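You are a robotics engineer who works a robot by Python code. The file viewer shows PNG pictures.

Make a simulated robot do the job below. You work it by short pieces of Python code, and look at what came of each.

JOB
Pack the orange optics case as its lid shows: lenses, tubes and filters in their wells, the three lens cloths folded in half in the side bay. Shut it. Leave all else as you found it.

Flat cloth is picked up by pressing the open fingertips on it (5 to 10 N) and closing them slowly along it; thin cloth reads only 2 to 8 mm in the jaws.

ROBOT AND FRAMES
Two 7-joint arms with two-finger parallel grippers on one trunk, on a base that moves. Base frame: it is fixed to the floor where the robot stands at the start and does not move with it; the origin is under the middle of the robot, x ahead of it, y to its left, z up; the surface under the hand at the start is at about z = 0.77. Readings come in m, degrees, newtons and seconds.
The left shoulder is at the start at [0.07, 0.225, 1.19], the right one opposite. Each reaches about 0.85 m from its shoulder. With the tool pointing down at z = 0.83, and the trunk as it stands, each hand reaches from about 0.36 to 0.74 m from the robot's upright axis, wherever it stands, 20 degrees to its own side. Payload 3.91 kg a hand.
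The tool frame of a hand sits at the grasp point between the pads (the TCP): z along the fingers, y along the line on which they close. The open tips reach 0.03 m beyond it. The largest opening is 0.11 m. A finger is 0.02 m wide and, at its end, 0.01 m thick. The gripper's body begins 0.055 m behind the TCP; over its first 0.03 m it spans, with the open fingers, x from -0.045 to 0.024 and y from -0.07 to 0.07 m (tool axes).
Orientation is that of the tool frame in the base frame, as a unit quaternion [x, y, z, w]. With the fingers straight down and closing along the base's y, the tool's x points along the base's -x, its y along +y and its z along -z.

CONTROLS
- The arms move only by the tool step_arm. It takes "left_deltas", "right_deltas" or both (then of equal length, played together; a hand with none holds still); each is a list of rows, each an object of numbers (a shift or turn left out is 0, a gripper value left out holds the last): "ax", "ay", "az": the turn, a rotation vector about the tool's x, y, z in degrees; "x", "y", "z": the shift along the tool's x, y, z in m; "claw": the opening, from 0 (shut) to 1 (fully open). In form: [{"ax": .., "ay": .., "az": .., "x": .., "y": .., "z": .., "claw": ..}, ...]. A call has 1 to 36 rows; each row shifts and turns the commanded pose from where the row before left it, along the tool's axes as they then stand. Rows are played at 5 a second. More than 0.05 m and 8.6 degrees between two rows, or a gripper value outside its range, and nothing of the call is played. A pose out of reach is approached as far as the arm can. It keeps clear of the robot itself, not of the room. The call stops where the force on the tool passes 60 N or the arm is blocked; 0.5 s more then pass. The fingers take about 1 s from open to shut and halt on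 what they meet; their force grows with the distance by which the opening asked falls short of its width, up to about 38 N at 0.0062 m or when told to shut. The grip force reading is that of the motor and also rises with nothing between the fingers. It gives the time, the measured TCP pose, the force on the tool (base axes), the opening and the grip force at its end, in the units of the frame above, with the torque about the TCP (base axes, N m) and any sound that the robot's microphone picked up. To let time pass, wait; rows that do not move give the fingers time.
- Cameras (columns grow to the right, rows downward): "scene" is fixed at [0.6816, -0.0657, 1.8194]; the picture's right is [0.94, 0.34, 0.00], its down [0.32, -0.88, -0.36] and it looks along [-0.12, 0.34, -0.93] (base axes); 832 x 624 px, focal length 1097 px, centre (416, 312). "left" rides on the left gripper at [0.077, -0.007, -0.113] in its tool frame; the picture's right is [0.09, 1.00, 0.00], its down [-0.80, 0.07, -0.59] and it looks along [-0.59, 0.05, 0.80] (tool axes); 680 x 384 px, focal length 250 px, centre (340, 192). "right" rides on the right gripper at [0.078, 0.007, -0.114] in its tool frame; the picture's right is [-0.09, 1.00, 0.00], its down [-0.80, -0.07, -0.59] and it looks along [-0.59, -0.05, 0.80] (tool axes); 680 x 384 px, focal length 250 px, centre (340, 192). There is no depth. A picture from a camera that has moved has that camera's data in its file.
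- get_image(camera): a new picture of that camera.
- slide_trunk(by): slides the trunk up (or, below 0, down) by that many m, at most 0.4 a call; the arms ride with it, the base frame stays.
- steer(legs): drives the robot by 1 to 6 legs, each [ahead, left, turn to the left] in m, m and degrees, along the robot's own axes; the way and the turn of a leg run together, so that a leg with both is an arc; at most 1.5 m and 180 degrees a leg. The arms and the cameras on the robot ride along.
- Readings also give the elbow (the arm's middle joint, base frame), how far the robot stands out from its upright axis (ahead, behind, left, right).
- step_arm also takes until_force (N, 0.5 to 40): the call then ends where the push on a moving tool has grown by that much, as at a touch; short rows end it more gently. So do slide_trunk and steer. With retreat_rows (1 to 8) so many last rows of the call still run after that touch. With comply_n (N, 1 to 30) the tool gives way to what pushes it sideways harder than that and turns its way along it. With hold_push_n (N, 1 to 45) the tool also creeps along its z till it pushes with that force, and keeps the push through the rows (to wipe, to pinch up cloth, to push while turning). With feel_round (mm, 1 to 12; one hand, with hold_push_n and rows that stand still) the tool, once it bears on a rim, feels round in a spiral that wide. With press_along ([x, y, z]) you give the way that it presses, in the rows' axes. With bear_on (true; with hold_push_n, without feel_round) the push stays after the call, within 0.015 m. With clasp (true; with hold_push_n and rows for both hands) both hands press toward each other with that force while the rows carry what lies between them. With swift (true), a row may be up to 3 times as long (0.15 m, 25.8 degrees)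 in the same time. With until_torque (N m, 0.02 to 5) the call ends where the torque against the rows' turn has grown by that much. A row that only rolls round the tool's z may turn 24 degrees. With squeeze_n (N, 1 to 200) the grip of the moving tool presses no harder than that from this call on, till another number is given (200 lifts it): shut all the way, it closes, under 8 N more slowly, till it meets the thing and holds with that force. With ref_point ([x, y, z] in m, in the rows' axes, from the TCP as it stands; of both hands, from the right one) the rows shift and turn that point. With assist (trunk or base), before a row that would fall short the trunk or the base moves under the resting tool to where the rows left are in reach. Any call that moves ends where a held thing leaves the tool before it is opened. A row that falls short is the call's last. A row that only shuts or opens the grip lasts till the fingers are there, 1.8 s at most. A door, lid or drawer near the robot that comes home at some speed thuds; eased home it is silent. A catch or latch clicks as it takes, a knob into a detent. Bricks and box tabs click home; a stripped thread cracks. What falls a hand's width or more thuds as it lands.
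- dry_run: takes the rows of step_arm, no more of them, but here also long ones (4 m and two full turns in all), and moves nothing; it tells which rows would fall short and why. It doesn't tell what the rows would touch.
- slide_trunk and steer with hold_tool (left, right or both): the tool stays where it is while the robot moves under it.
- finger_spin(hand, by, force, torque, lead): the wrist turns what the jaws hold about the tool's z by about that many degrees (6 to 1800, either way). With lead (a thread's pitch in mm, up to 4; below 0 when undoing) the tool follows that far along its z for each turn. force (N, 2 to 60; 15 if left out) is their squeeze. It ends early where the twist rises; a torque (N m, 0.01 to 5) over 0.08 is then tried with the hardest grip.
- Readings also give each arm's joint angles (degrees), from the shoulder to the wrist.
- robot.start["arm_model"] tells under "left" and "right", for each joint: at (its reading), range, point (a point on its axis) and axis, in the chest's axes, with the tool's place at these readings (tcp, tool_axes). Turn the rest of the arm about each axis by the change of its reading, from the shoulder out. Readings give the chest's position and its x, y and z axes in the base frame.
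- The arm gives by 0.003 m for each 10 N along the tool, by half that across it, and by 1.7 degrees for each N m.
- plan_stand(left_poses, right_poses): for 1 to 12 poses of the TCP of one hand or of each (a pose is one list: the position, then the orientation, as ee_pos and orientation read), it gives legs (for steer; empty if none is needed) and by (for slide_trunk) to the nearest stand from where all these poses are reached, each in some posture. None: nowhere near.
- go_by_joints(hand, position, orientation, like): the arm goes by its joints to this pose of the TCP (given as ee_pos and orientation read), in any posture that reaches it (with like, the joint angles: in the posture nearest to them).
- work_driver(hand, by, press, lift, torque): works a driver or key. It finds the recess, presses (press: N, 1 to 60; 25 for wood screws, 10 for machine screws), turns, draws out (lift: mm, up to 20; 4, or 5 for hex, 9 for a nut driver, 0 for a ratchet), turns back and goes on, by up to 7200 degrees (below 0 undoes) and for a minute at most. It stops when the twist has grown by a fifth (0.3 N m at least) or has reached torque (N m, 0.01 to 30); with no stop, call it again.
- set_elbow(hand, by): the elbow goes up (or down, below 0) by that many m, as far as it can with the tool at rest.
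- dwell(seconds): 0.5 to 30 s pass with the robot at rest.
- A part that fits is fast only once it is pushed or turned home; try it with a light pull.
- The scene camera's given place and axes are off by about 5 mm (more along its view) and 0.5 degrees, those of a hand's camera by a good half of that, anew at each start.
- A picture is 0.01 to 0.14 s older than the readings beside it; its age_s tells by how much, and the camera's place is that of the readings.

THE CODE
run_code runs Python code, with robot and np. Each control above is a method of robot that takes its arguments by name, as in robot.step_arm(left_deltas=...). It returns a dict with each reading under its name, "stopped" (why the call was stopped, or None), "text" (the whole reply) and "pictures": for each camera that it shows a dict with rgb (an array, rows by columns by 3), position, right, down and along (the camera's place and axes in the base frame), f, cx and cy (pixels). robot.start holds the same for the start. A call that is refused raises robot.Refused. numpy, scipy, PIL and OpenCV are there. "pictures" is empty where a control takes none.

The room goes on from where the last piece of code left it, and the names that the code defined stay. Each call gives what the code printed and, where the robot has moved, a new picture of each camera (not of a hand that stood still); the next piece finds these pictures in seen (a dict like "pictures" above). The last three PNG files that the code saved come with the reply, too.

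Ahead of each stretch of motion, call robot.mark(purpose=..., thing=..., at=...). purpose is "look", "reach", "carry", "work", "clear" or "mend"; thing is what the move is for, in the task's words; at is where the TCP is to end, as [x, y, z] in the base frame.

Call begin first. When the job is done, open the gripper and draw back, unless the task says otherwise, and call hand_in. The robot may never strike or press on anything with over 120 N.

Request:
begin()

```text
The code runs in /workdir/runs/start0.
time: 0.0
left_ee_pos: [0.3898, 0.2687, 1.21]
left_orientation: [0.001, 1.0, -0.001, 0.0]
left_wrist_force: [0.0, 0.0, 0.0]
left_moment: [0.0, 0.0, 0.0]
left_opening: 0.1098
left_gripper_force: 0.1
left_joint angles: [-5.1, 145.0, 32.8, 109.6, -83.8, 57.9, 132.9]
left_elbow: [0.109, 0.388, 1.44]
right_ee_pos: [0.5016, -0.1292, 1.2054]
right_orientation: [0.0, 1.0, 0.0, -0.001]
right_wrist_force: [0.0, 0.0, 0.0]
right_moment: [0.0, 0.0, 0.0]
right_opening: 0.1098
right_gripper_force: 0.1
right_joint angles: [151.5, 11.5, -135.4, 82.6, -77.2, 61.8, 142.6]
right_elbow: [0.224, -0.271, 1.444]
trunk travel left (down, up): [-0.685, 0.255]
robot x, y, heading: [-0.0007, -0.0014, -0.1]
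stands out: [0.55, 0.26, 0.47, 0.35]
chest position: [0.0041, 0.0009, 1.19]
chest axes: [[1.0, 0.0, -0.0034], [0.0, 1.0, -0.0007], [0.0034, 0.0007, 1.0]]
at 0 s; pictures: scene, right, left
```

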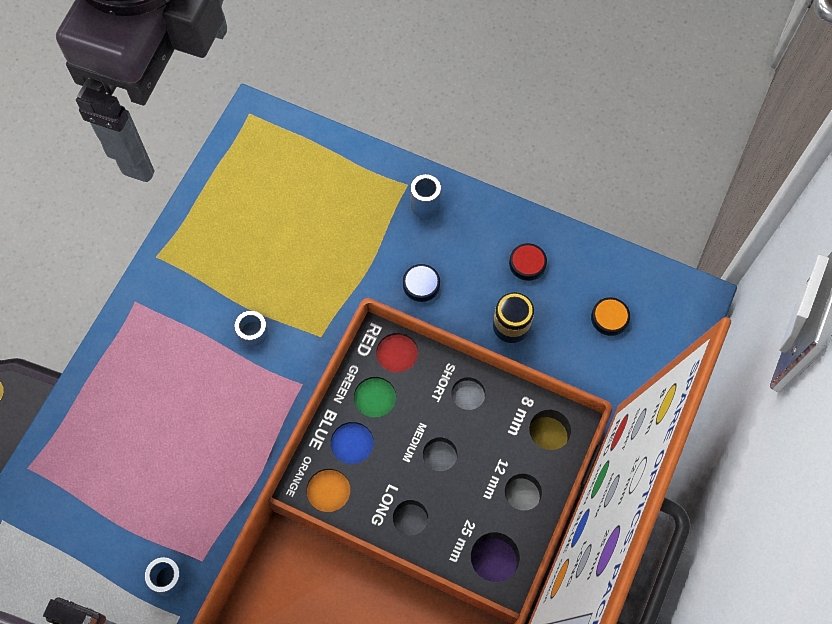

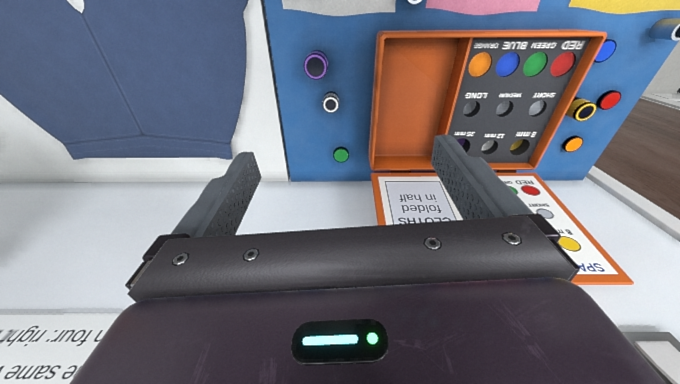

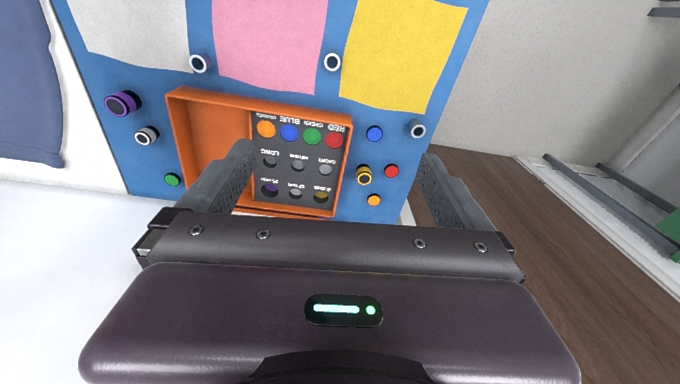

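```python
import numpy as np, cv2
from PIL import Image
st=robot.start
print(st.keys())
for k,p in st['pictures'].items():
    print(k,{a:(np.round(b,4) if a!='rgb' else b.shape) for a,b in p.items()})
print(st['arm_model'])
P0=st['pictures']
def save(p,name,box=None,s=2):
    im=Image.fromarray(p['rgb'] if isinstance(p,dict) else p)
    if box: im=im.crop(box)
    im=im.resize((int(im.width*s),int(im.height*s)),Image.LANCZOS); im.save(name)
save(P0['scene'],'a.png',s=2)
save(P0['right'],'b.png',(240,0,680,300),4)
save(P0['left'],'c.png',(40,0,500,240),4)
```

```text
dict_keys(['stopped', 'text', 'time', 'left_ee_pos', 'left_orientation', 'left_wrist_force', 'left_moment', 'left_opening', 'left_gripper_force', 'left_joint angles', 'left_elbow', 'right_ee_pos', 'right_orientation', 'right_wrist_force', 'right_moment', 'right_opening', 'right_gripper_force', 'right_joint angles', 'right_elbow', 'trunk travel left (down, up)', 'robot x, y, heading', 'stands out', 'chest position', 'chest axes', 'pictures', 'arm_model'])
scene {'position': array([ 0.6816, -0.0657,  1.8194]), 'right': array([0.9399, 0.3415, 0.    ]), 'down': array([ 0.3182, -0.8758, -0.363 ]), 'along': array([-0.124 ,  0.3412, -0.9318]), 'f': np.float64(1097.1), 'cx': np.float64(416.0), 'cy': np.float64(312.0), 'age_s': np.float64(0.103), 'rgb': (624, 832, 3)}
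right {'position': array([ 0.4232, -0.1225,  1.3195]), 'right': array([ 8.760e-02,  9.961e-01, -8.000e-04]), 'down': array([ 0.8023, -0.0701,  0.5927]), 'along': array([ 0.5904, -0.0526, -0.8054]), 'f': np.float64(249.8), 'cx': np.float64(340.0), 'cy': np.float64(192.0), 'age_s': np.float64(0.115), 'rgb': (384, 680, 3)}
left {'position': array([0.3123, 0.263 , 1.3229]), 'right': array([-0.0872,  0.9962, -0.0021]), 'down': array([0.8015, 0.0713, 0.5937]), 'along': array([ 0.5916,  0.05  , -0.8047]), 'f': np.float64(249.8), 'cx': np.float64(340.0), 'cy': np.float64(192.0), 'age_s': np.float64(0.095), 'rgb': (384, 680, 3)}
{'left': {'at': [-5.12, 145.04, 32.85, 109.62, -83.85, 57.87, 132.89], 'range': [[-66.0, 170.0], [-23.0, 147.0], [-147.0, 147.0], [2.0, 144.0], [-84.0, 84.0], [-115.0, 115.0], [-172.0, 172.0]], 'point': [[0.0659, 0.1541, 0.0005], [0.0659, 0.2241, 0.0006], [0.0723, 0.2757, 0.0741], [0.1043, 0.387, 0.2504], [0.3366, 0.2206, 0.2529], [0.3801, 0.2671, 0.2133], [0.3805, 0.267, 0.1583]], 'axis': [[0.0, -1.0, -0.0007], [0.9963, 0.0001, -0.0859], [-0.0704, -0.5724, -0.8169], [0.499, 0.6889, -0.5257], [-0.3564, -0.3899, -0.8491], [-0.7319, 0.6814, -0.0057], [-0.0071, 0.0007, 1.0]], 'slides': [False, False, False, False, False, False, False], 'tcp': [0.3815, 0.2669, 0.0233], 'tool_axes': [[-1.0, 0.001, -0.0071], [0.001, 1.0, -0.0007], [0.0071, -0.0007, -1.0]]}, 'right': {'at': [151.54, 11.53, -135.44, 82.59, -77.16, 61.8, 142.62], 'range': [[-66.0, 170.0], [-23.0, 147.0], [-147.0, 147.0], [2.0, 144.0], [-84.0, 84.0], [-115.0, 115.0], [-172.0, 172.0]], 'point': [[0.0659, -0.1559, 0.0003], [0.0659, -0.2259, 0.0003], [0.1077, -0.2439, 0.0779], [0.219, -0.2723, 0.2549], [0.4396, -0.091, 0.244], [0.4923, -0.1311, 0.2088], [0.4926, -0.1311, 0.1538]], 'axis': [[0.0, -1.0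, -0.0007], [0.8808, 0.0003, -0.4735], [0.4639, -0.2005, 0.8629], [-0.5506, 0.6978, 0.4582], [0.3705, -0.2875, 0.8832], [0.6069, 0.7948, 0.0041], [0.0057, 0.0008, -1.0]], 'slides': [False, False, False, False, False, False, False], 'tcp': [0.4934, -0.1309, 0.0188], 'tool_axes': [[-1.0, -0.0003, -0.0057], [-0.0003, 1.0, 0.0008], [0.0057, 0.0008, -1.0]]}}
at 0 s; pictures: a.png, b.png, c.png
```

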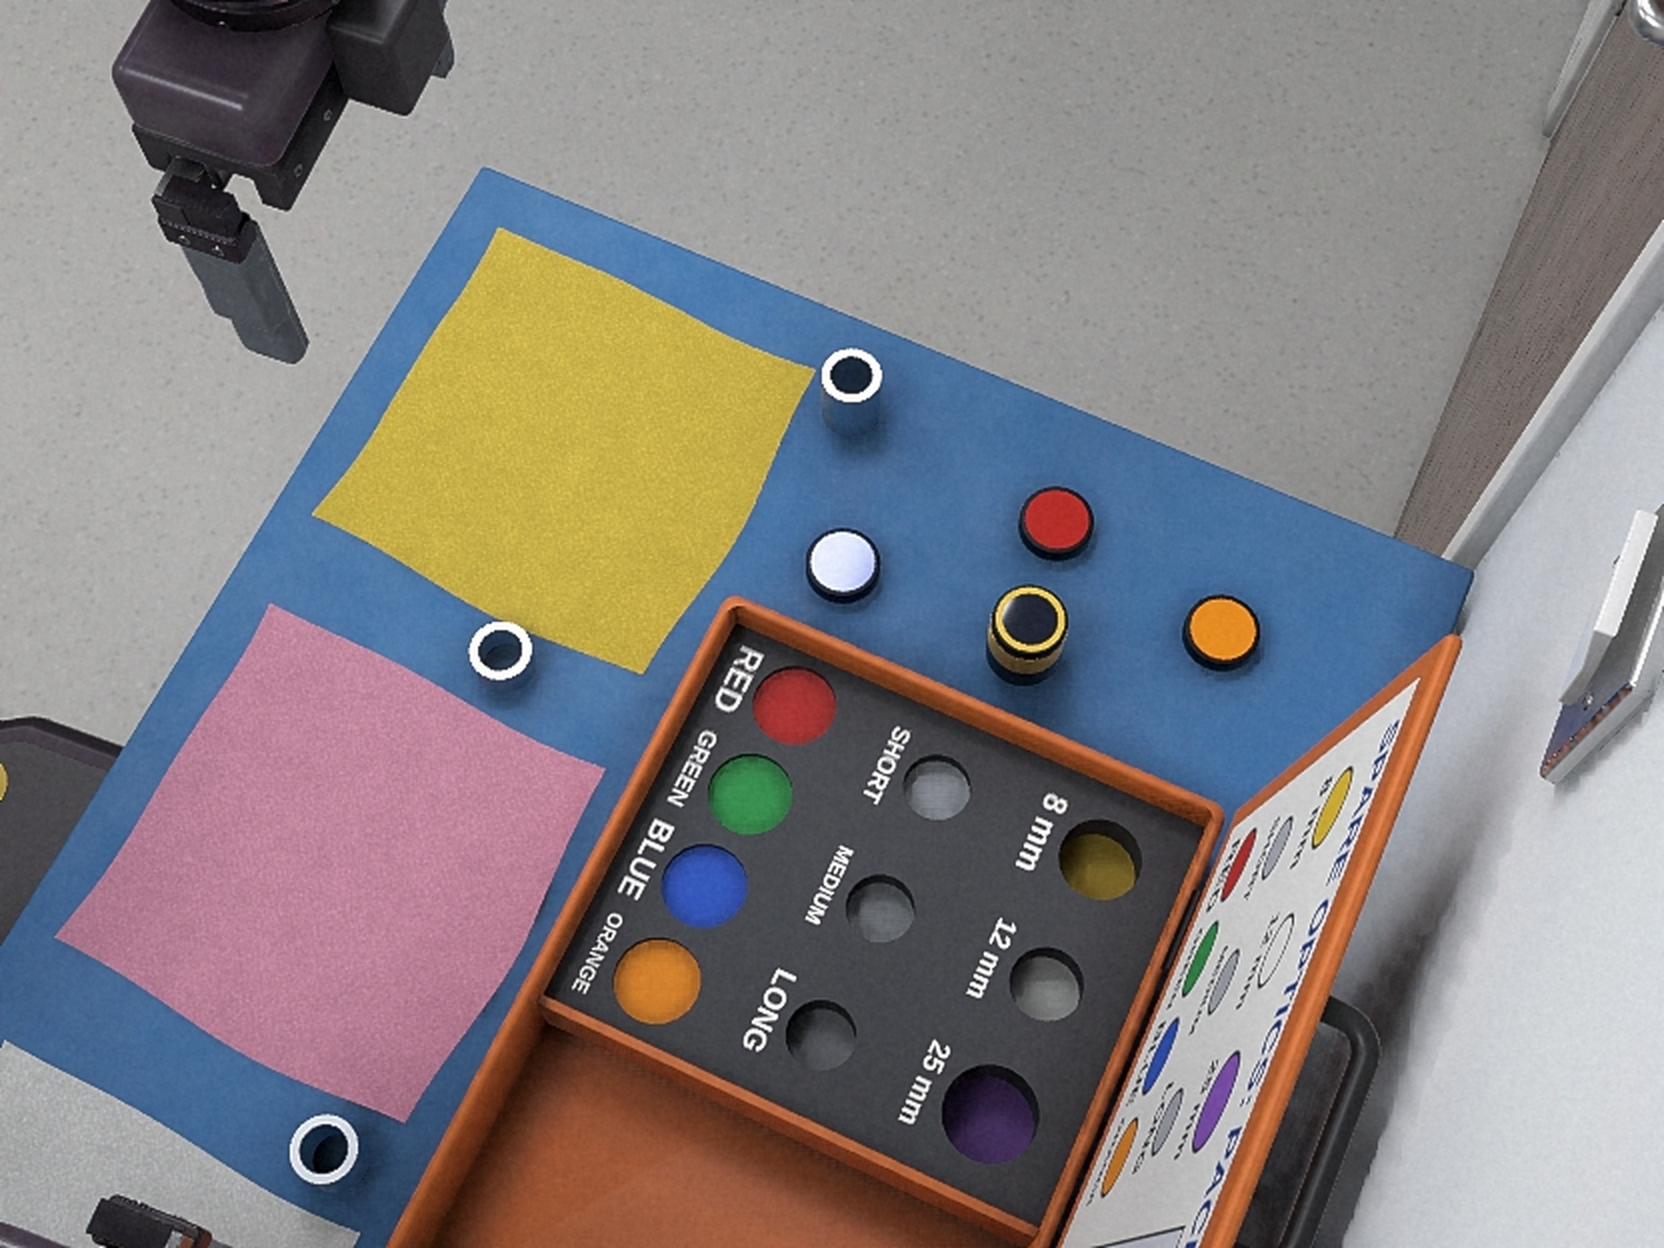

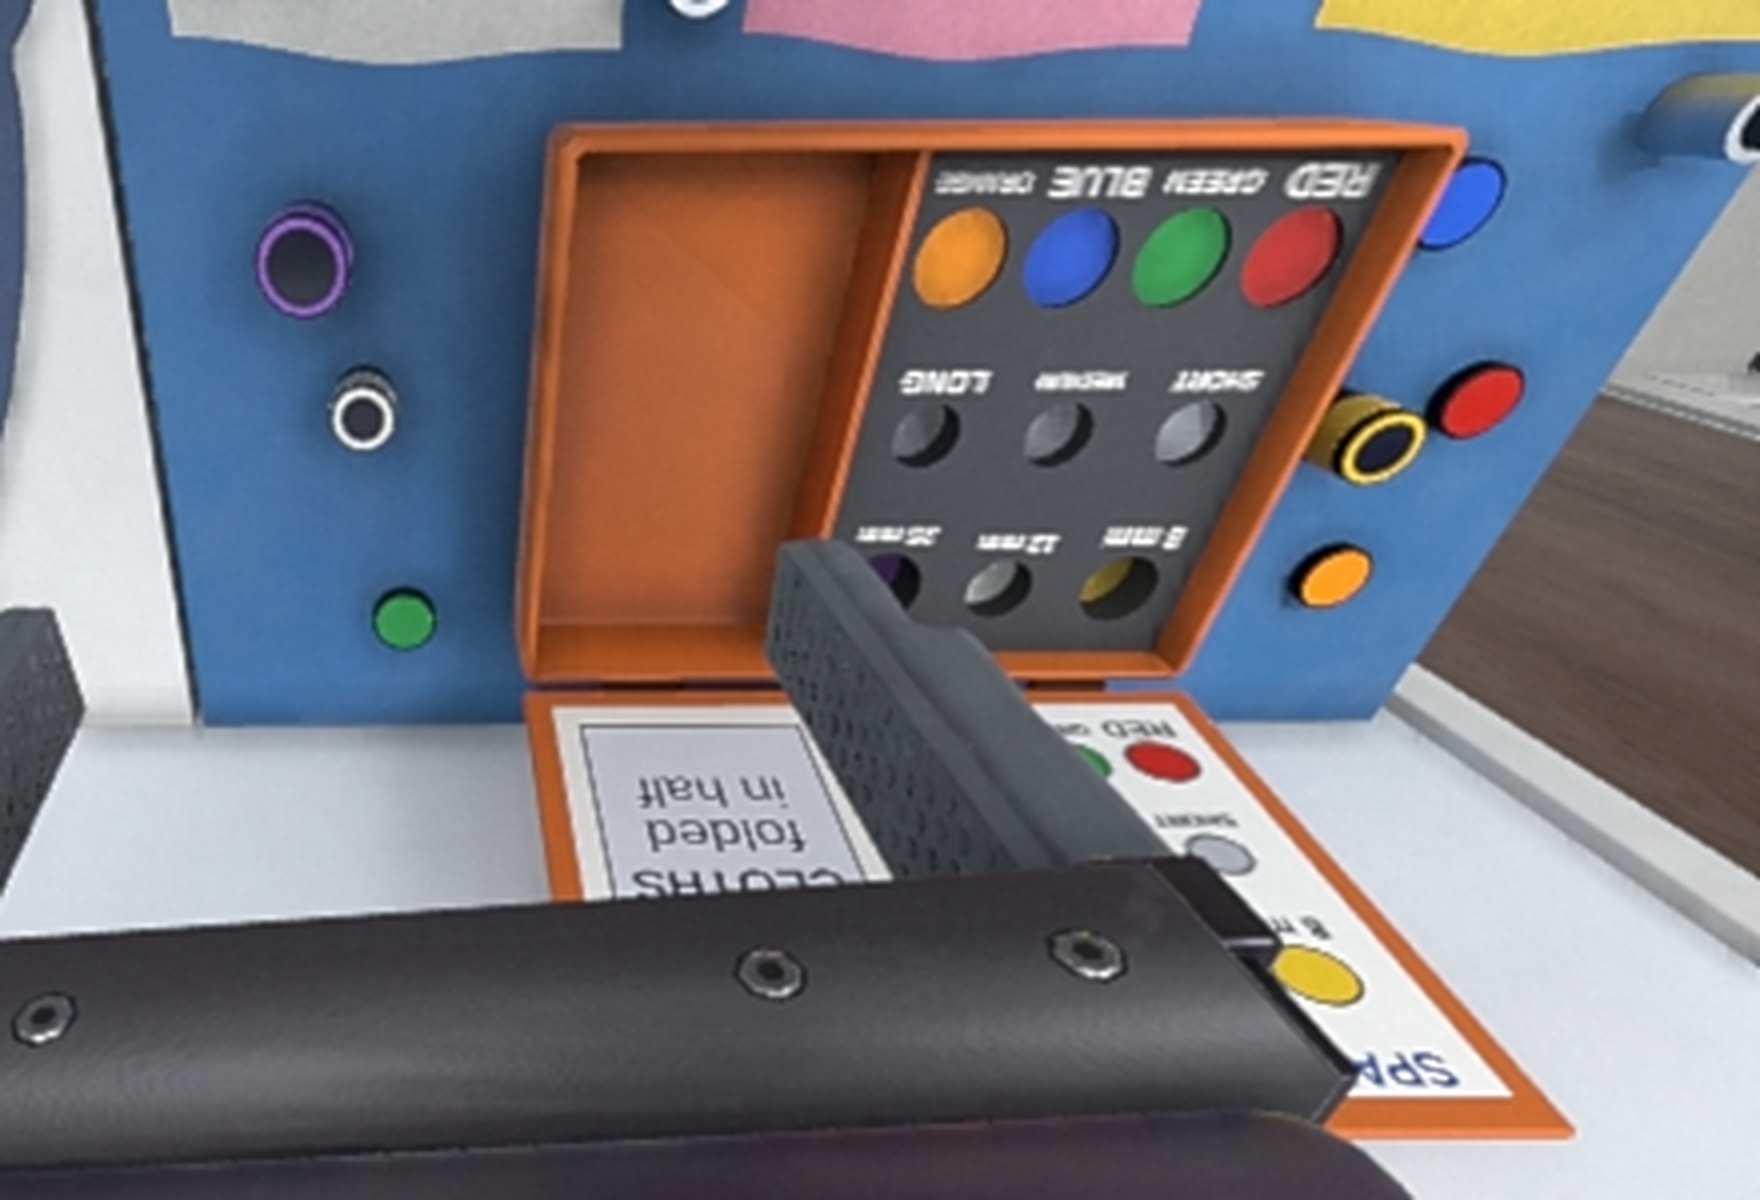

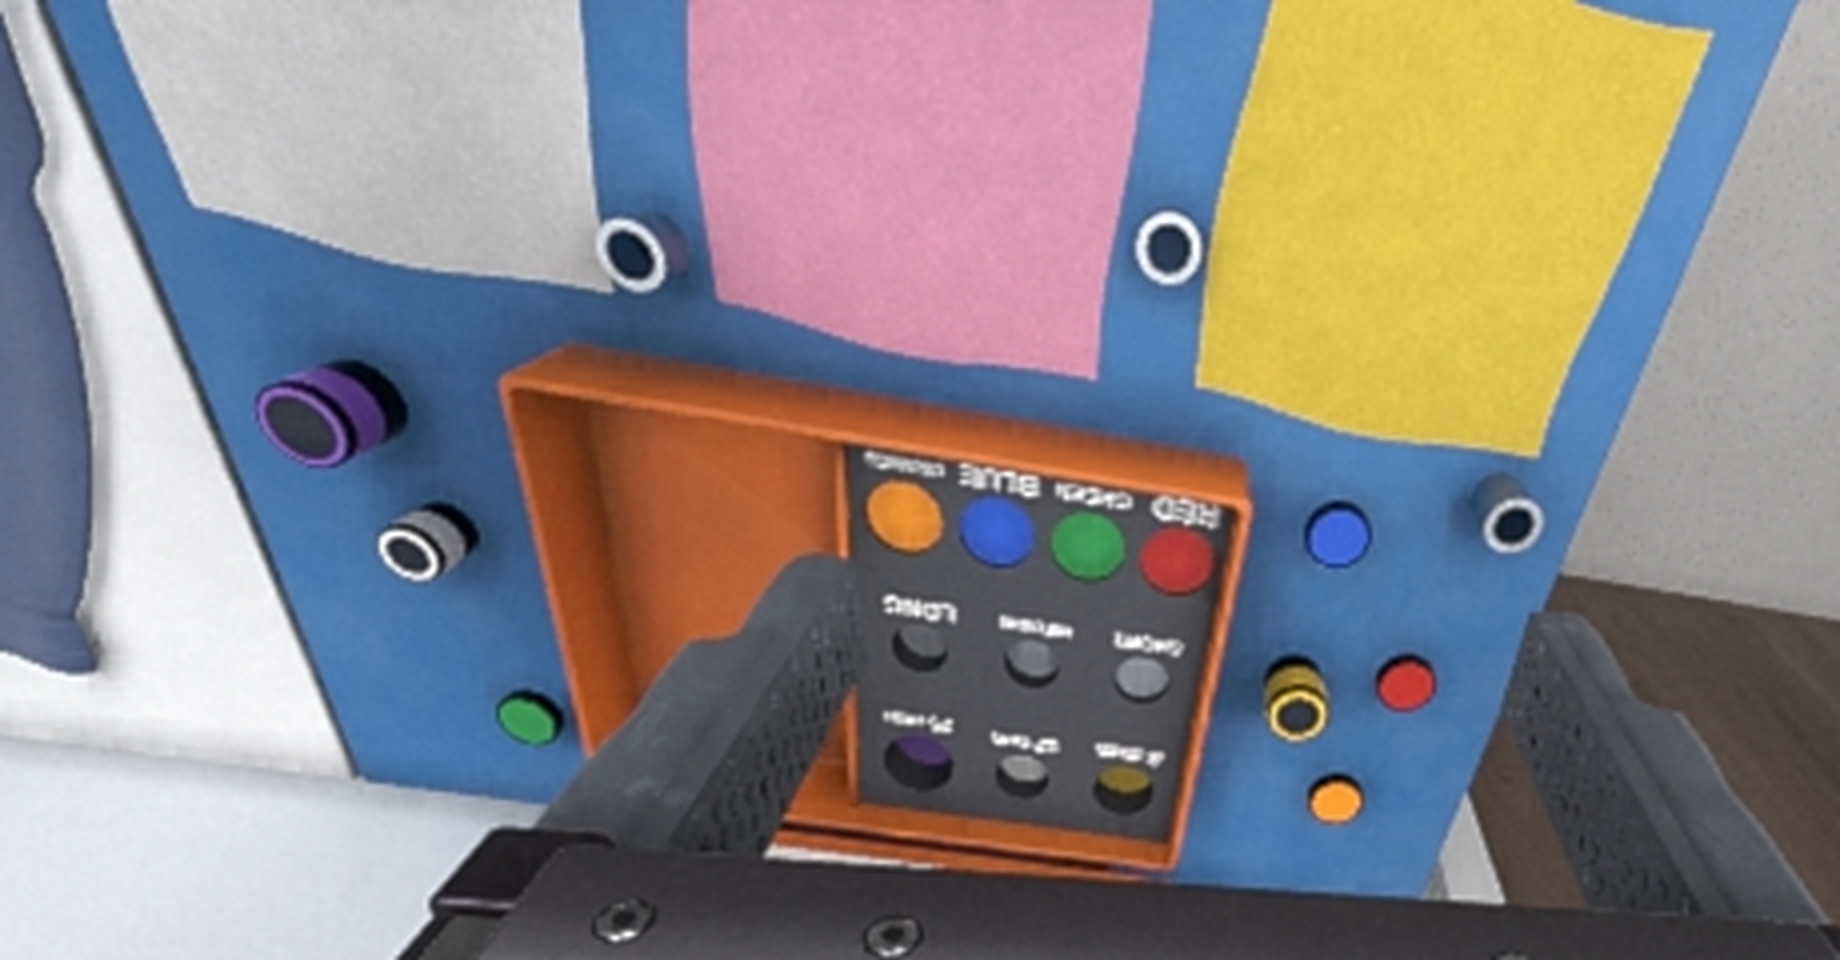

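```python
def ray(p,u,v):
    d=np.array(p['along'])+np.array(p['right'])*(u-p['cx'])/p['f']+np.array(p['down'])*(v-p['cy'])/p['f']
    return np.array(p['position'],float),d/np.linalg.norm(d)
def onz(p,u,v,z):
    o,d=ray(p,u,v); return o+d*(z-o[2])/d[2]
def proj(p,X):
    X=np.asarray(X,float); r=X-np.array(p['position']); a=r@np.array(p['along'])
    return np.stack([p['cx']+p['f']*(r@np.array(p['right']))/a,p['cy']+p['f']*(r@np.array(p['down']))/a],-1)
def tri(obs):
    A=np.zeros((3,3));b=np.zeros(3)
    for p,u,v in obs:
        o,d=ray(p,u,v);M=np.eye(3)-np.outer(d,d);A+=M;b+=M@o
    X=np.linalg.solve(A,b)
    return X,[np.round(proj(p,X)-[u,v],1) for p,u,v in obs]
S,R,L=P0['scene'],P0['right'],P0['left']
s=lambda u,v:(S,u/2,v/2)
r=lambda u,v:(R,240+u/4,v/4)
l=lambda u,v:(L,40+u/4,v/4)
feat={
'w_red':[s(795,705),r(1290,256),l(1177,561)],
'w_green':[s(750,794),r(1180,256),l(1088,546)],
'w_blue':[s(705,885),r(1070,257),l(996,531)],
'w_orange':[s(657,981),r(960,257),l(905,516)],
'w_short':[s(937,787),r(1190,432),l(1141,678)],
'w_med':[s(880,908),r(1058,433),l(1031,662)],
'w_long':[s(821,1035),r(925,434),l(920,647)],
'w_8':[s(1100,859),r(1119,586),l(1123,788)],
'w_12':[s(1046,984),r(997,586),l(1022,775)],
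'w_25':[s(990,1114),l(918,762)],
'f_red':[s(1057,519),r(1482,401),l(1406,685)],
'f_orange':[s(1222,628),r(1336,577),l(1336,802)],
'f_blue':[s(842,561),l(1338,537)],
'f_green':[r(405,622),l(526,719)],
'l_8':[s(1031,619),r(1381,447),l(1296,714)],
'l_12':[r(362,419),l(411,550)],
'l_25':[r(301,267),l(304,421)],
't_A':[s(851,375),l(1513,524)],
't_B':[s(500,650),l(1168,247)],
't_C':[s(324,1149),l(632,254)],
'case_FL':[s(732,600),r(1464,131),l(1248,500)],
'case_BL':[s(1220,808),r(1185,675),l(1175,868)],
'case_FR':[r(556,130),l(503,381)],
'y1':[s(815,370),l(1539,457)],
'y2':[s(643,673),l(1197,385),r(1315,27)],
'y3':[s(498,228),l(1713,33)],
'p1':[s(605,769),l(1097,379),r(1189,45)],
'p2':[s(405,1122),l(718,298),r(744,30)],
'g1':[l(612,293),r(621,48)],
'g2':[l(193,205),r(173,35)],
'lidTL':[s(1458,638),r(1575,1135)],
'tabBL':[s(1473,572),r(1372,718)],
}
for k,o in feat.items():
    X,e=tri(o);print(k,np.round(X,4),e)
```

```text
w_red [0.543  0.2651 0.8178] [array([ 0.7, -9.8]), array([-4.2,  2.5]), array([-2., -1.])]
w_green [0.5389 0.2164 0.8165] [array([  1.5, -10.1]), array([-4.1,  2.4]), array([-2.1, -1.2])]
w_blue [0.535  0.1674 0.8156] [array([ 1.8, -9.9]), array([-3.9,  2.3]), array([-2. , -1.2])]
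w_orange [0.5311 0.1185 0.8135] [array([  2.9, -10.6]), array([-3.9,  2.3]), array([-2.3, -1.5])]
w_short [0.6208 0.2501 0.8165] [array([  0.5, -10.3]), array([-4.1,  1.6]), array([-1.6, -0.5])]
w_med [0.6158 0.1854 0.8155] [array([  1.4, -10.3]), array([-3.7,  1.5]), array([-1.7, -0.7])]
w_long [0.6113 0.1206 0.8137] [array([  2.8, -10.3]), array([-3.3,  1.5]), array([-1.9, -1.1])]
w_8 [0.7047 0.2432 0.8157] [array([  0.5, -10.6]), array([-3.8,  1. ]), array([-1.4, -0.3])]
w_12 [0.7002 0.1783 0.8138] [array([  1.7, -10.6]), array([-3.3,  1.1]), array([-1.6, -0.7])]
w_25 [0.6995 0.1099 0.8062] [array([ 5.1, -4.4]), array([-2.1, -1.4])]
f_red [0.6287 0.4151 0.789 ] [array([-1.4, -9.5]), array([-4.6,  1.9]), array([-1.5, -0.3])]
f_orange [0.7262 0.3876 0.787 ] [array([ -0.8, -10. ]), array([-3.9,  1.2]), array([-1.4, -0.3])]
f_blue [0.5377 0.3564 0.7774] [array([ 3.6, -4.6]), array([-2.2, -1.4])]
f_green [ 0.7103 -0.145   0.7799] [array([0.1, 0.2]), array([-0.1, -0.2])]
l_8 [0.6354 0.3446 0.8211] [array([-0.9, -9.4]), array([-4.3,  1.7]), array([-1.4, -0.3])]
l_12 [ 0.581  -0.1557  0.8039] [array([0.3, 0.7]), array([-0.3, -0.6])]
l_25 [ 0.5076 -0.1752  0.814 ] [array([0.5, 1.2]), array([-0.7, -1.1])]
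t_A [0.5099 0.4439 0.8082] [array([ 2.7, -4.7]), array([-2.4, -1.1])]
t_B [0.3943 0.2487 0.7822] [array([ 5.1, -3.4]), array([-2.5, -2.4])]
t_C [ 0.418  -0.0084  0.7881] [array([ 6.9, -2.3]), array([-3.1, -2.9])]
case_FL [0.4975 0.298  0.8393] [array([ -0.5, -10.1]), array([-5.6,  3.6]), array([-2.1, -1. ])]
case_BL [0.7493 0.2795 0.8397] [array([  0.8, -11.7]), array([-4. ,  0.4]), array([-1.7, -0.1])]
case_FR [ 0.4681 -0.0592  0.8306] [array([1.4, 4.8]), array([-2.2, -4. ])]
y1 [0.4844 0.4602 0.7704] [array([ 3.1, -5.4]), array([-2.8, -1.3])]
y2 [0.46   0.268  0.7783] [array([ 1.4, -9.6]), array([-2.4, -1.4]), array([-4.3,  3.1])]
y3 [0.2917 0.4802 0.776 ] [array([ 3.3, -5.1]), array([-3.4, -1.7])]
p1 [0.4615 0.2152 0.7783] [array([  2.2, -10.4]), array([-2.6, -1.5]), array([-4.5,  3. ])]
p2 [0.4392 0.0224 0.7715] [array([ 4.2, -9.7]), array([-2.6, -2.2]), array([-3.6,  2.9])]
g1 [ 0.4407 -0.0251  0.7759] [array([-0.9, -1.9]), array([0.5, 2.4])]
g2 [ 0.4192 -0.222   0.7698] [array([-1.8, -2.3]), array([1.2, 2.7])]
lidTL [0.7894 0.2725 1.1025] [array([-4.1, -9.3]), array([-6.6,  1. ])]
tabBL [0.8365 0.4605 0.7819] [array([-3.9, -8. ]), array([-4.4,  1.7])]
at 0 s; pictures: none, as the robot has not moved
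```

```python
from scipy.optimize import least_squares
from scipy.spatial.transform import Rotation as Rot
def adj(p,d):
    q=dict(p);Rm=Rot.from_rotvec(d[3:6]).as_matrix()
    q['position']=np.array(p['position'])+d[:3]
    for k in('right','down','along'):q[k]=Rm@np.array(p[k])
    return q
def projk(p,X,k):
    uv=proj(p,X);c=np.array([p['cx'],p['cy']]);n=(uv-c)/p['f']
    return c+p['f']*n*(1+k*(n**2).sum(-1,keepdims=True))
names=list(feat);X0=np.array([tri(feat[k])[0] for k in names])
cams=[S,R,L]
def ci(p):return [i for i,c in enumerate(cams) if c is p][0]
def run(usek):
    def res(x):
        cs=[adj(cams[i],x[6*i:6*i+6]) for i in range(3)];ks=x[18:21]*usek
        X=x[21:].reshape(-1,3);out=[]
        for j,k in enumerate(names):
            for p,u,v in feat[k]:
                i=ci(p);out+=list((projk(cs[i],X[j],ks[i])-[u,v])/(0.7 if i==0 else 0.4))
        for i in range(3):
            f=1 if i==0 else .6
            out+=list(x[6*i:6*i+3]/(0.005*f))+list(x[6*i+3:6*i+6]/np.radians(.5*f))
        out+=list(x[18:21]/0.1)
        return np.array(out)
    o=least_squares(res,np.r_[np.zeros(21),X0.ravel()],x_scale='jac')
    print('cost',o.cost,'k',o.x[18:21]);
    for i in range(3):print(np.round(o.x[6*i:6*i+3]*1000,1),np.round(np.degrees(o.x[6*i+3:6*i+6]),2))
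    return o
o0=run(0);o1=run(1)
for j,k in enumerate(names):print(k,np.round(o0.x[21:].reshape(-1,3)[j],4),np.round(o1.x[21:].reshape(-1,3)[j],4))
```

```text
cost 56.15237316822121 k [9.72325648e-17 7.97326732e-17 5.92293825e-17]
[-1.3  1.7 -2.2] [ 0.5  -0.06 -0.06]
[ 5.4 -0.2 -3.7] [-0.22  0.09 -0.28]
[-4.9 -0.4  4.5] [-0.21 -0.15 -0.07]
cost 55.77521226047127 k [ 0.01310378  0.00080797 -0.00261901]
[-0.8  2.2 -1.5] [ 0.48 -0.03 -0.08]
[ 5.2  0.  -3.3] [-0.22  0.11 -0.3 ]
[-4.9 -0.8  3.8] [-0.14 -0.17 -0.05]
w_red [0.5456 0.2673 0.814 ] [0.5456 0.2676 0.8139]
w_green [0.541  0.2178 0.8142] [0.541  0.2181 0.8141]
w_blue [0.5368 0.1684 0.8148] [0.5367 0.1687 0.8147]
w_orange [0.5324 0.119  0.8144] [0.5323 0.1194 0.8142]
w_short [0.6235 0.2516 0.8141] [0.6235 0.2519 0.8139]
w_med [0.6177 0.1861 0.8149] [0.6177 0.1865 0.8147]
w_long [0.6124 0.1208 0.8151] [0.6123 0.1212 0.8148]
w_8 [0.7073 0.2442 0.8142] [0.7074 0.2446 0.8139]
w_12 [0.7018 0.1787 0.8139] [0.7018 0.179  0.8137]
w_25 [0.6962 0.1132 0.8167] [0.6962 0.1136 0.8163]
f_red [0.6331 0.4201 0.782 ] [0.6333 0.4205 0.7817]
f_orange [0.7306 0.3909 0.782 ] [0.7307 0.3912 0.7817]
f_blue [0.5367 0.3594 0.7834] [0.5368 0.3596 0.7833]
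f_green [ 0.7079 -0.1483  0.7865] [ 0.7081 -0.1483  0.7857]
l_8 [0.6392 0.348  0.8161] [0.6393 0.3483 0.8158]
l_12 [ 0.5797 -0.1585  0.8106] [ 0.5797 -0.1585  0.81  ]
l_25 [ 0.507  -0.1775  0.8208] [ 0.5067 -0.1774  0.8205]
t_A [0.5094 0.4481 0.8108] [0.5095 0.4484 0.8107]
t_B [0.3936 0.2515 0.7923] [0.3936 0.2518 0.7924]
t_C [ 0.417  -0.0023  0.8019] [ 0.4168 -0.0018  0.8019]
case_FL [0.4999 0.3013 0.8343] [0.4999 0.3016 0.8342]
case_BL [0.7522 0.2802 0.8381] [0.7522 0.2805 0.8379]
case_FR [ 0.4684 -0.0629  0.8317] [ 0.4682 -0.0626  0.8314]
y1 [0.4839 0.4646 0.7725] [0.4839 0.4649 0.7724]
y2 [0.462  0.2708 0.7734] [0.462  0.271  0.7732]
y3 [0.29   0.4863 0.775 ] [0.2896 0.4872 0.7737]
p1 [0.4633 0.2169 0.7755] [0.4632 0.2173 0.7754]
p2 [0.4402 0.0235 0.7755] [0.4401 0.0239 0.7751]
g1 [ 0.4418 -0.0295  0.7767] [ 0.4416 -0.0292  0.7764]
g2 [ 0.4193 -0.2239  0.7756] [ 0.4188 -0.2238  0.7755]
lidTL [0.7947 0.2778 1.0966] [0.7948 0.278  1.0965]
tabBL [0.8451 0.4724 0.7682] [0.8449 0.4723 0.7683]
at 0 s; pictures: none, as the robot has not moved
```

```python
Sa,Ra,La=[adj(cams[i],o0.x[6*i:6*i+6]) for i in range(3)]
def ortho(p,O,U,V,w,h,res):
    # image columns along U, rows along V
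    a,b=np.meshgrid(np.arange(int(w/res))*res,np.arange(int(h/res))*res)
    X=np.array(O)+a[...,None]*np.array(U)+b[...,None]*np.array(V)
    uv=proj(p,X).astype(np.float32)
    return cv2.remap(p['rgb'],uv[...,0],uv[...,1],cv2.INTER_CUBIC)
def top(p,x0,x1,y0,y1,z,res=0.001,grid=0.05):
    im=ortho(p,[x1,y1,z],[0,-1,0],[-1,0,0],y1-y0,x1-x0,res).copy()
    if grid:
        for x in np.arange(np.ceil(x0/grid-1e-6)*grid,x1,grid):
            v=int(round((x1-x)/res));cv2.line(im,(0,v),(12,v),(255,0,0),1);cv2.putText(im,'%.2f'%x,(14,v+4),0,.4,(255,0,0),1)
            for y in np.arange(np.ceil(y0/grid-1e-6)*grid,y1,grid):
                cv2.drawMarker(im,(int(round((y1-y)/res)),v),(255,0,0),cv2.MARKER_CROSS,5,1)
        for y in np.arange(np.ceil(y0/grid-1e-6)*grid,y1,grid):
            u=int(round((y1-y)/res));cv2.putText(im,'%.2f'%y,(u-14,12),0,.4,(255,0,0),1)
    return im
a=top(Sa,0.15,0.9,-0.35,0.6,0.773);b=top(La,0.15,0.9,-0.35,0.6,0.773)
Image.fromarray(np.hstack([a,b])).save('a.png')
cu=np.array([0.996,-0.0887,0]);cv=np.array([0.0887,0.996,0])
hb=np.array([0.757,0.281,0.838]);tp=np.array([0.7947,0.2778,1.0966])
dn=(hb-tp);dn-=cv*(dn@cv);dn/=np.linalg.norm(dn)
a=ortho(Sa,tp+cv*0.02-dn*0.02,-cv,dn,0.42,0.31,0.0005);b=ortho(Ra,tp+cv*0.02-dn*0.02,-cv,dn,0.42,0.31,0.0005)
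Image.fromarray(np.hstack([a,b])).save('b.png')
for z in(0.2,0.3,0.4):print(z,onz(Sa,20,358,z),onz(Sa,60,372,z))
import inspect
print([m for m in dir(robot) if not m.startswith('_')])
```

```text
0.2 [-0.08691679  0.26086852  0.2       ] [-0.01799194  0.26147324  0.2       ]
0.3 [-0.03947887  0.24078217  0.3       ] [0.02518404 0.2413495  0.3       ]
0.4 [0.00795905 0.22069582 0.4       ] [0.06836001 0.22122575 0.4       ]
['Refused', 'start']
at 0 s; pictures: a.png, b.png
```

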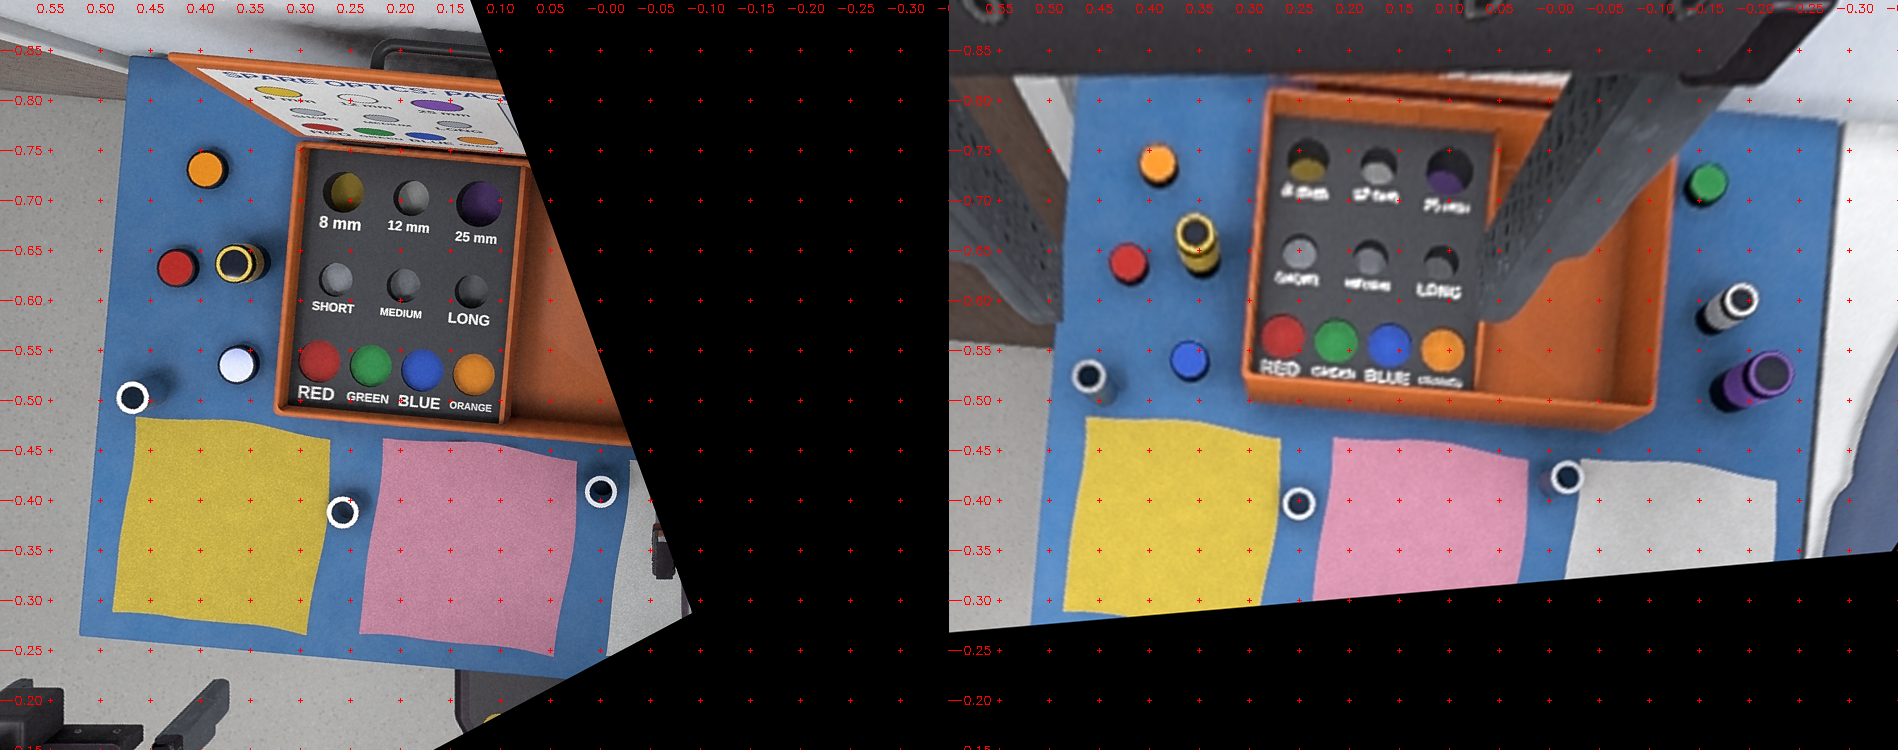

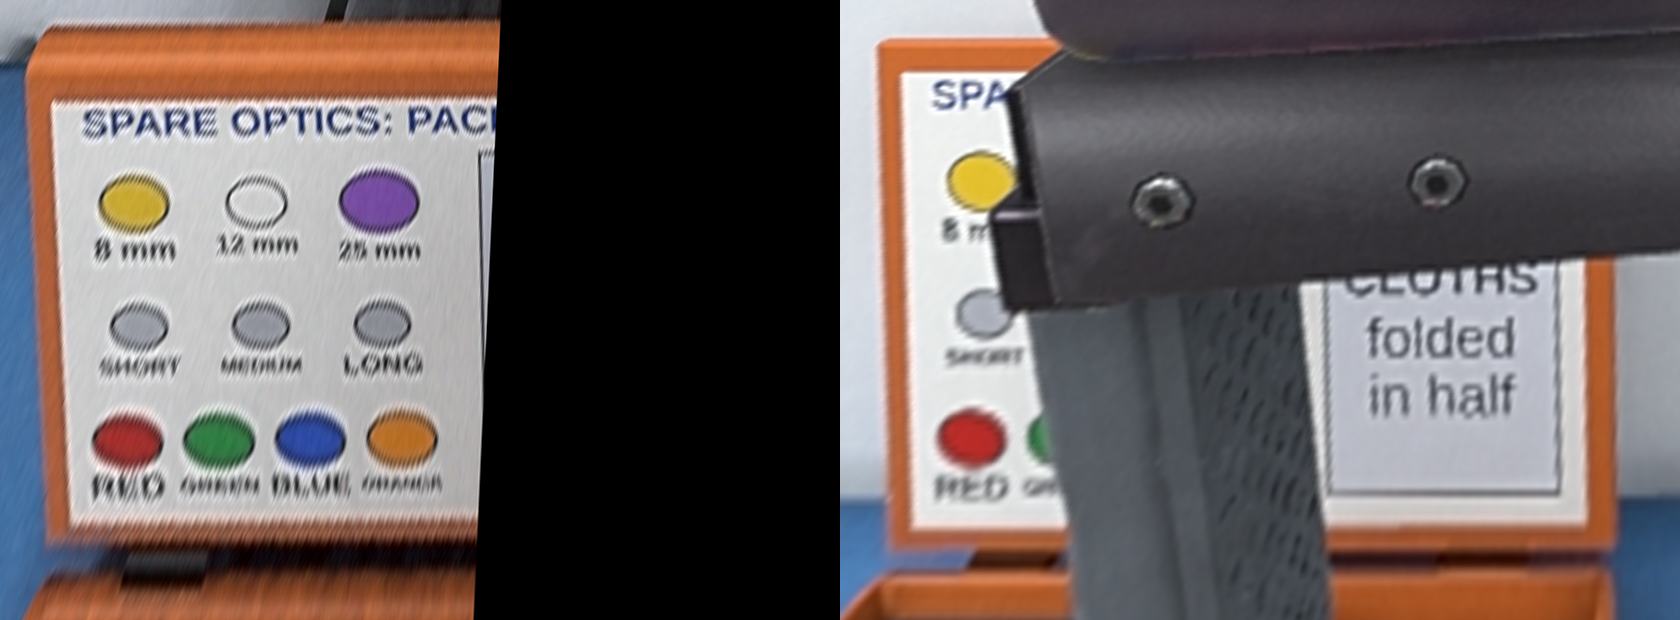

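```python
AM=st['arm_model']
def fk(h,q,chest=(0.0041,0.0009,1.19),full=False):
    m=AM[h];Rm=np.eye(3);t=np.zeros(3);pts=[]
    for i in range(7):
        p=np.array(m['point'][i]);a=np.array(m['axis'][i]);a=a/np.linalg.norm(a)
        pts.append(Rm@p+t+chest)
        Ri=Rot.from_rotvec(a*np.radians(q[i]-m['at'][i])).as_matrix()
        t=t+Rm@(p-Ri@p);Rm=Rm@Ri
    X=Rm@np.array(m['tcp'])+t+chest;Rt=Rm@np.array(m['tool_axes']).T
    return (X,Rt,np.array(pts)) if full else (X,Rt)
print(fk('left',st['left_joint angles']))
def TR(yaw=0,tilt=0,roll=0):
    # yaw about base z; tilt>0: fingers point forward (about closing axis); roll>0: fingers point to the left
    R0=np.diag([-1.,1,-1])
    return Rot.from_euler('z',yaw,degrees=True).as_matrix()@Rot.from_euler('x',roll,degrees=True).as_matrix()@Rot.from_euler('y',-tilt,degrees=True).as_matrix()@R0
print(TR(0,20)[:,2])
def quat(Rm):return Rot.from_matrix(Rm).as_quat()
def ik(h,X,Rm,chest=(0.0041,0.0009,1.19),q0=None,n=6,seed=0):
    rg=np.array(AM[h]['range']);best=None;rs=np.random.RandomState(seed)
    for k in range(n):
        qi=np.array(q0 if q0 is not None else AM[h]['at'],float) if k==0 else rs.uniform(rg[:,0],rg[:,1])
        qi=np.clip(qi,rg[:,0]+1,rg[:,1]-1)
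        def f(q):
            a,b=fk(h,q,chest);return np.r_[(a-X)*100,Rot.from_matrix(b@Rm.T).as_rotvec()*20,(q-qi)*1e-4]
        o=least_squares(f,qi,bounds=(rg[:,0],rg[:,1]),max_nfev=60)
        e=np.linalg.norm(o.fun[:6])
        if best is None or e<best[0]:best=(e,o.x)
        if e<0.01:break
    return round(best[0],2),np.round(best[1])
for h,nm,X in [('left','f_or',[.731,.391,.803]),('left','w8',[.707,.244,.84]),('right','w12',[.702,.179,.84]),('right','w25',[.696,.113,.84]),('right','fg',[.708,-.148,.803]),('left','fred',[.633,.42,.803])]:
    for tl in(0,15,30):
        for zc in(1.19,1.05):
            print(nm,tl,zc,ik(h,np.array(X),TR(0,tl),(0.004,0.001,zc),n=2))
```

```text
(array([0.38569167, 0.26789207, 1.21331349]), array([[-9.99999785e-01,  6.13749932e-04,  7.17411096e-03],
       [ 6.02910592e-04,  9.99998129e-01, -2.20090747e-03],
       [-7.17475578e-03, -2.20360620e-03, -9.99997294e-01]]))
[ 0.34202014  0.         -0.93969262]
f_or 0 1.19 (np.float64(12.69), array([-66., 147.,  16.,  70., -19.,  25., 141.]))
f_or 0 1.05 (np.float64(7.96), array([-66., 147.,  32.,  57., -42.,  35., 126.]))
f_or 15 1.19 (np.float64(10.28), array([-66., 147.,  14.,  73., -12.,  16., 143.]))
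f_or 15 1.05 (np.float64(4.29), array([-66., 147.,  30.,  59., -34.,  29., 130.]))
f_or 30 1.19 (np.float64(8.75), array([-66., 147.,  12.,  76.,  -5.,   6., 145.]))
f_or 30 1.05 (np.float64(1.09), array([-66., 147.,  26.,  62., -23.,  20., 136.]))
w8 0 1.19 (np.float64(11.24), array([-66., 147.,  33.,  79., -30.,  20., 144.]))
w8 0 1.05 (np.float64(7.4), array([  87.,   11., -147.,    2.,   84.,  115., -106.]))
w8 15 1.19 (np.float64(8.67), array([-66., 147.,  31.,  82., -25.,  10., 144.]))
w8 15 1.05 (np.float64(4.28), array([-66., 147.,  52.,  71., -51.,  16., 133.]))
w8 30 1.19 (np.float64(6.89), array([-66., 147.,  28.,  85., -18.,  -1., 145.]))
w8 30 1.05 (np.float64(1.19), array([-66., 147.,  50.,  76., -45.,   5., 136.]))
w12 0 1.19 (np.float64(10.06), array([  89.,  -23., -144.,   27.,  -31.,   38.,  172.]))
w12 0 1.05 (np.float64(9.06), array([ 106.,  -23., -147.,   34.,  -25.,   52., -172.]))
w12 15 1.19 (np.float64(6.26), array([ 62., -23., -37.,  23., -24., -59.,  64.]))
w12 15 1.05 (np.float64(6.92), array([ 104.,  -23., -132.,   34.,  -46.,   29.,  164.]))
w12 30 1.19 (np.float64(3.82), array([ 61., -23., -51.,  24., -17., -53.,  69.]))
w12 30 1.05 (np.float64(2.86), array([ 71., -23., -41.,  31., -31., -67.,  74.]))
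w25 0 1.19 (np.float64(6.88), array([  88.,  -23., -147.,   23.,  -38.,   43.,  166.]))
w25 0 1.05 (np.float64(5.98), array([ 104.,  -23., -147.,   29.,  -41.,   56.,  169.]))
w25 15 1.19 (np.float64(4.44), array([  89.,  -23., -144.,   28.,  -39.,   28.,  165.]))
w25 15 1.05 (np.float64(3.56), array([ 107.,  -23., -145.,   35.,  -41.,   42.,  171.]))
w25 30 1.19 (np.float64(0.03), array([ 63., -23., -42.,  19., -13., -57.,  58.]))
w25 30 1.05 (np.float64(0.0), array([ 84., -23., -51.,  14., -55., -53.,  97.]))
fg 0 1.19 (np.float64(2.75), array([  82.,   -6., -147.,   15.,  -49.,   46.,  137.]))
fg 0 1.05 (np.float64(1.94), array([  97.,   -6., -147.,   22.,  -62.,   54.,  131.]))
fg 15 1.19 (np.float64(0.0), array([  88.,    0., -143.,   34.,  -41.,   28.,  145.]))
fg 15 1.05 (np.float64(0.0), array([ 108.,    4., -142.,   49.,  -47.,   33.,  147.]))
fg 30 1.19 (np.float64(0.0), array([  93.,   10., -139.,   57.,  -32.,    2.,  150.]))
fg 30 1.05 (np.float64(0.0), array([ 112.,   13., -140.,   69.,  -39.,    9.,  154.]))
fred 0 1.19 (np.float64(6.37), array([-66., 147.,  11.,  73., -20.,  29., 141.]))
fred 0 1.05 (np.float64(1.83), array([-66., 147.,  31.,  56., -56.,  40., 117.]))
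fred 15 1.19 (np.float64(3.83), array([-66., 147.,   8.,  76., -11.,  18., 144.]))
fred 15 1.05 (np.float64(0.0), array([-59., 141.,  26.,  69., -41.,  29., 126.]))
fred 30 1.19 (np.float64(2.51), array([-66., 147.,   3.,  80.,   0.,   4., 147.]))
fred 30 1.05 (np.float64(0.0), array([-53., 131.,  24.,  84., -30.,  10., 128.]))
at 0 s; pictures: none, as the robot has not moved
```

```python
def pose(X,Rm):return [float(a) for a in X]+[float(a) for a in quat(Rm)]
for tl in(0,10,20,30):
    lp=[pose([.731,.391,.803],TR(-5,tl)),pose([.707,.244,.84],TR(-5,tl)),pose([.394,.25,.803],TR(-5,tl)),pose([.532,.119,.84],TR(-5,tl)),pose([.612,.12,.84],TR(-5,tl))]
    rp=[pose([.702,.179,.84],TR(-5,tl)),pose([.708,-.148,.803],TR(-5,tl)),pose([.417,0,.803],TR(-5,tl)),pose([.541,.218,.84],TR(-5,tl))]
    for a,b in((lp,None),(None,rp),(lp,rp)):
        kw={}
        if a:kw['left_poses']=a
        if b:kw['right_poses']=b
        try:
            o=robot.plan_stand(**kw);print(tl,list(kw),o['text'] if isinstance(o,dict) else o)
        except Exception as e:print(tl,e)
```

```text
0 ['left_poses'] legs: [[0.15, 0.075, 0.0]]
by: 0.0
0 ['right_poses'] legs: [[0.15, 0.075, 0.0], [0.0, 0.0, 15.0]]
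by: 0.0
0 ['left_poses', 'right_poses'] legs: [[0.225, 0.15, 0.0]]
by: 0.1
10 ['left_poses'] legs: [[0.15, 0.075, 0.0]]
by: 0.0
10 ['right_poses'] legs: [[0.15, 0.225, 0.0]]
by: 0.0
10 ['left_poses', 'right_poses'] legs: [[0.15, 0.225, 0.0]]
by: 0.0
20 ['left_poses'] legs: [[0.15, 0.075, 0.0]]
by: 0.0
20 ['right_poses'] legs: [[0.15, 0.15, 0.0]]
by: 0.0
20 ['left_poses', 'right_poses'] legs: [[0.15, 0.15, 0.0]]
by: 0.0
30 ['left_poses'] legs: [[0.15, 0.075, 0.0]]
by: 0.0
30 ['right_poses'] legs: [[0.15, 0.15, 0.0]]
by: 0.0
30 ['left_poses', 'right_poses'] legs: [[0.15, 0.075, 0.0], [0.0, 0.0, 15.0]]
by: 0.0
at 0 s; pictures: scene
```

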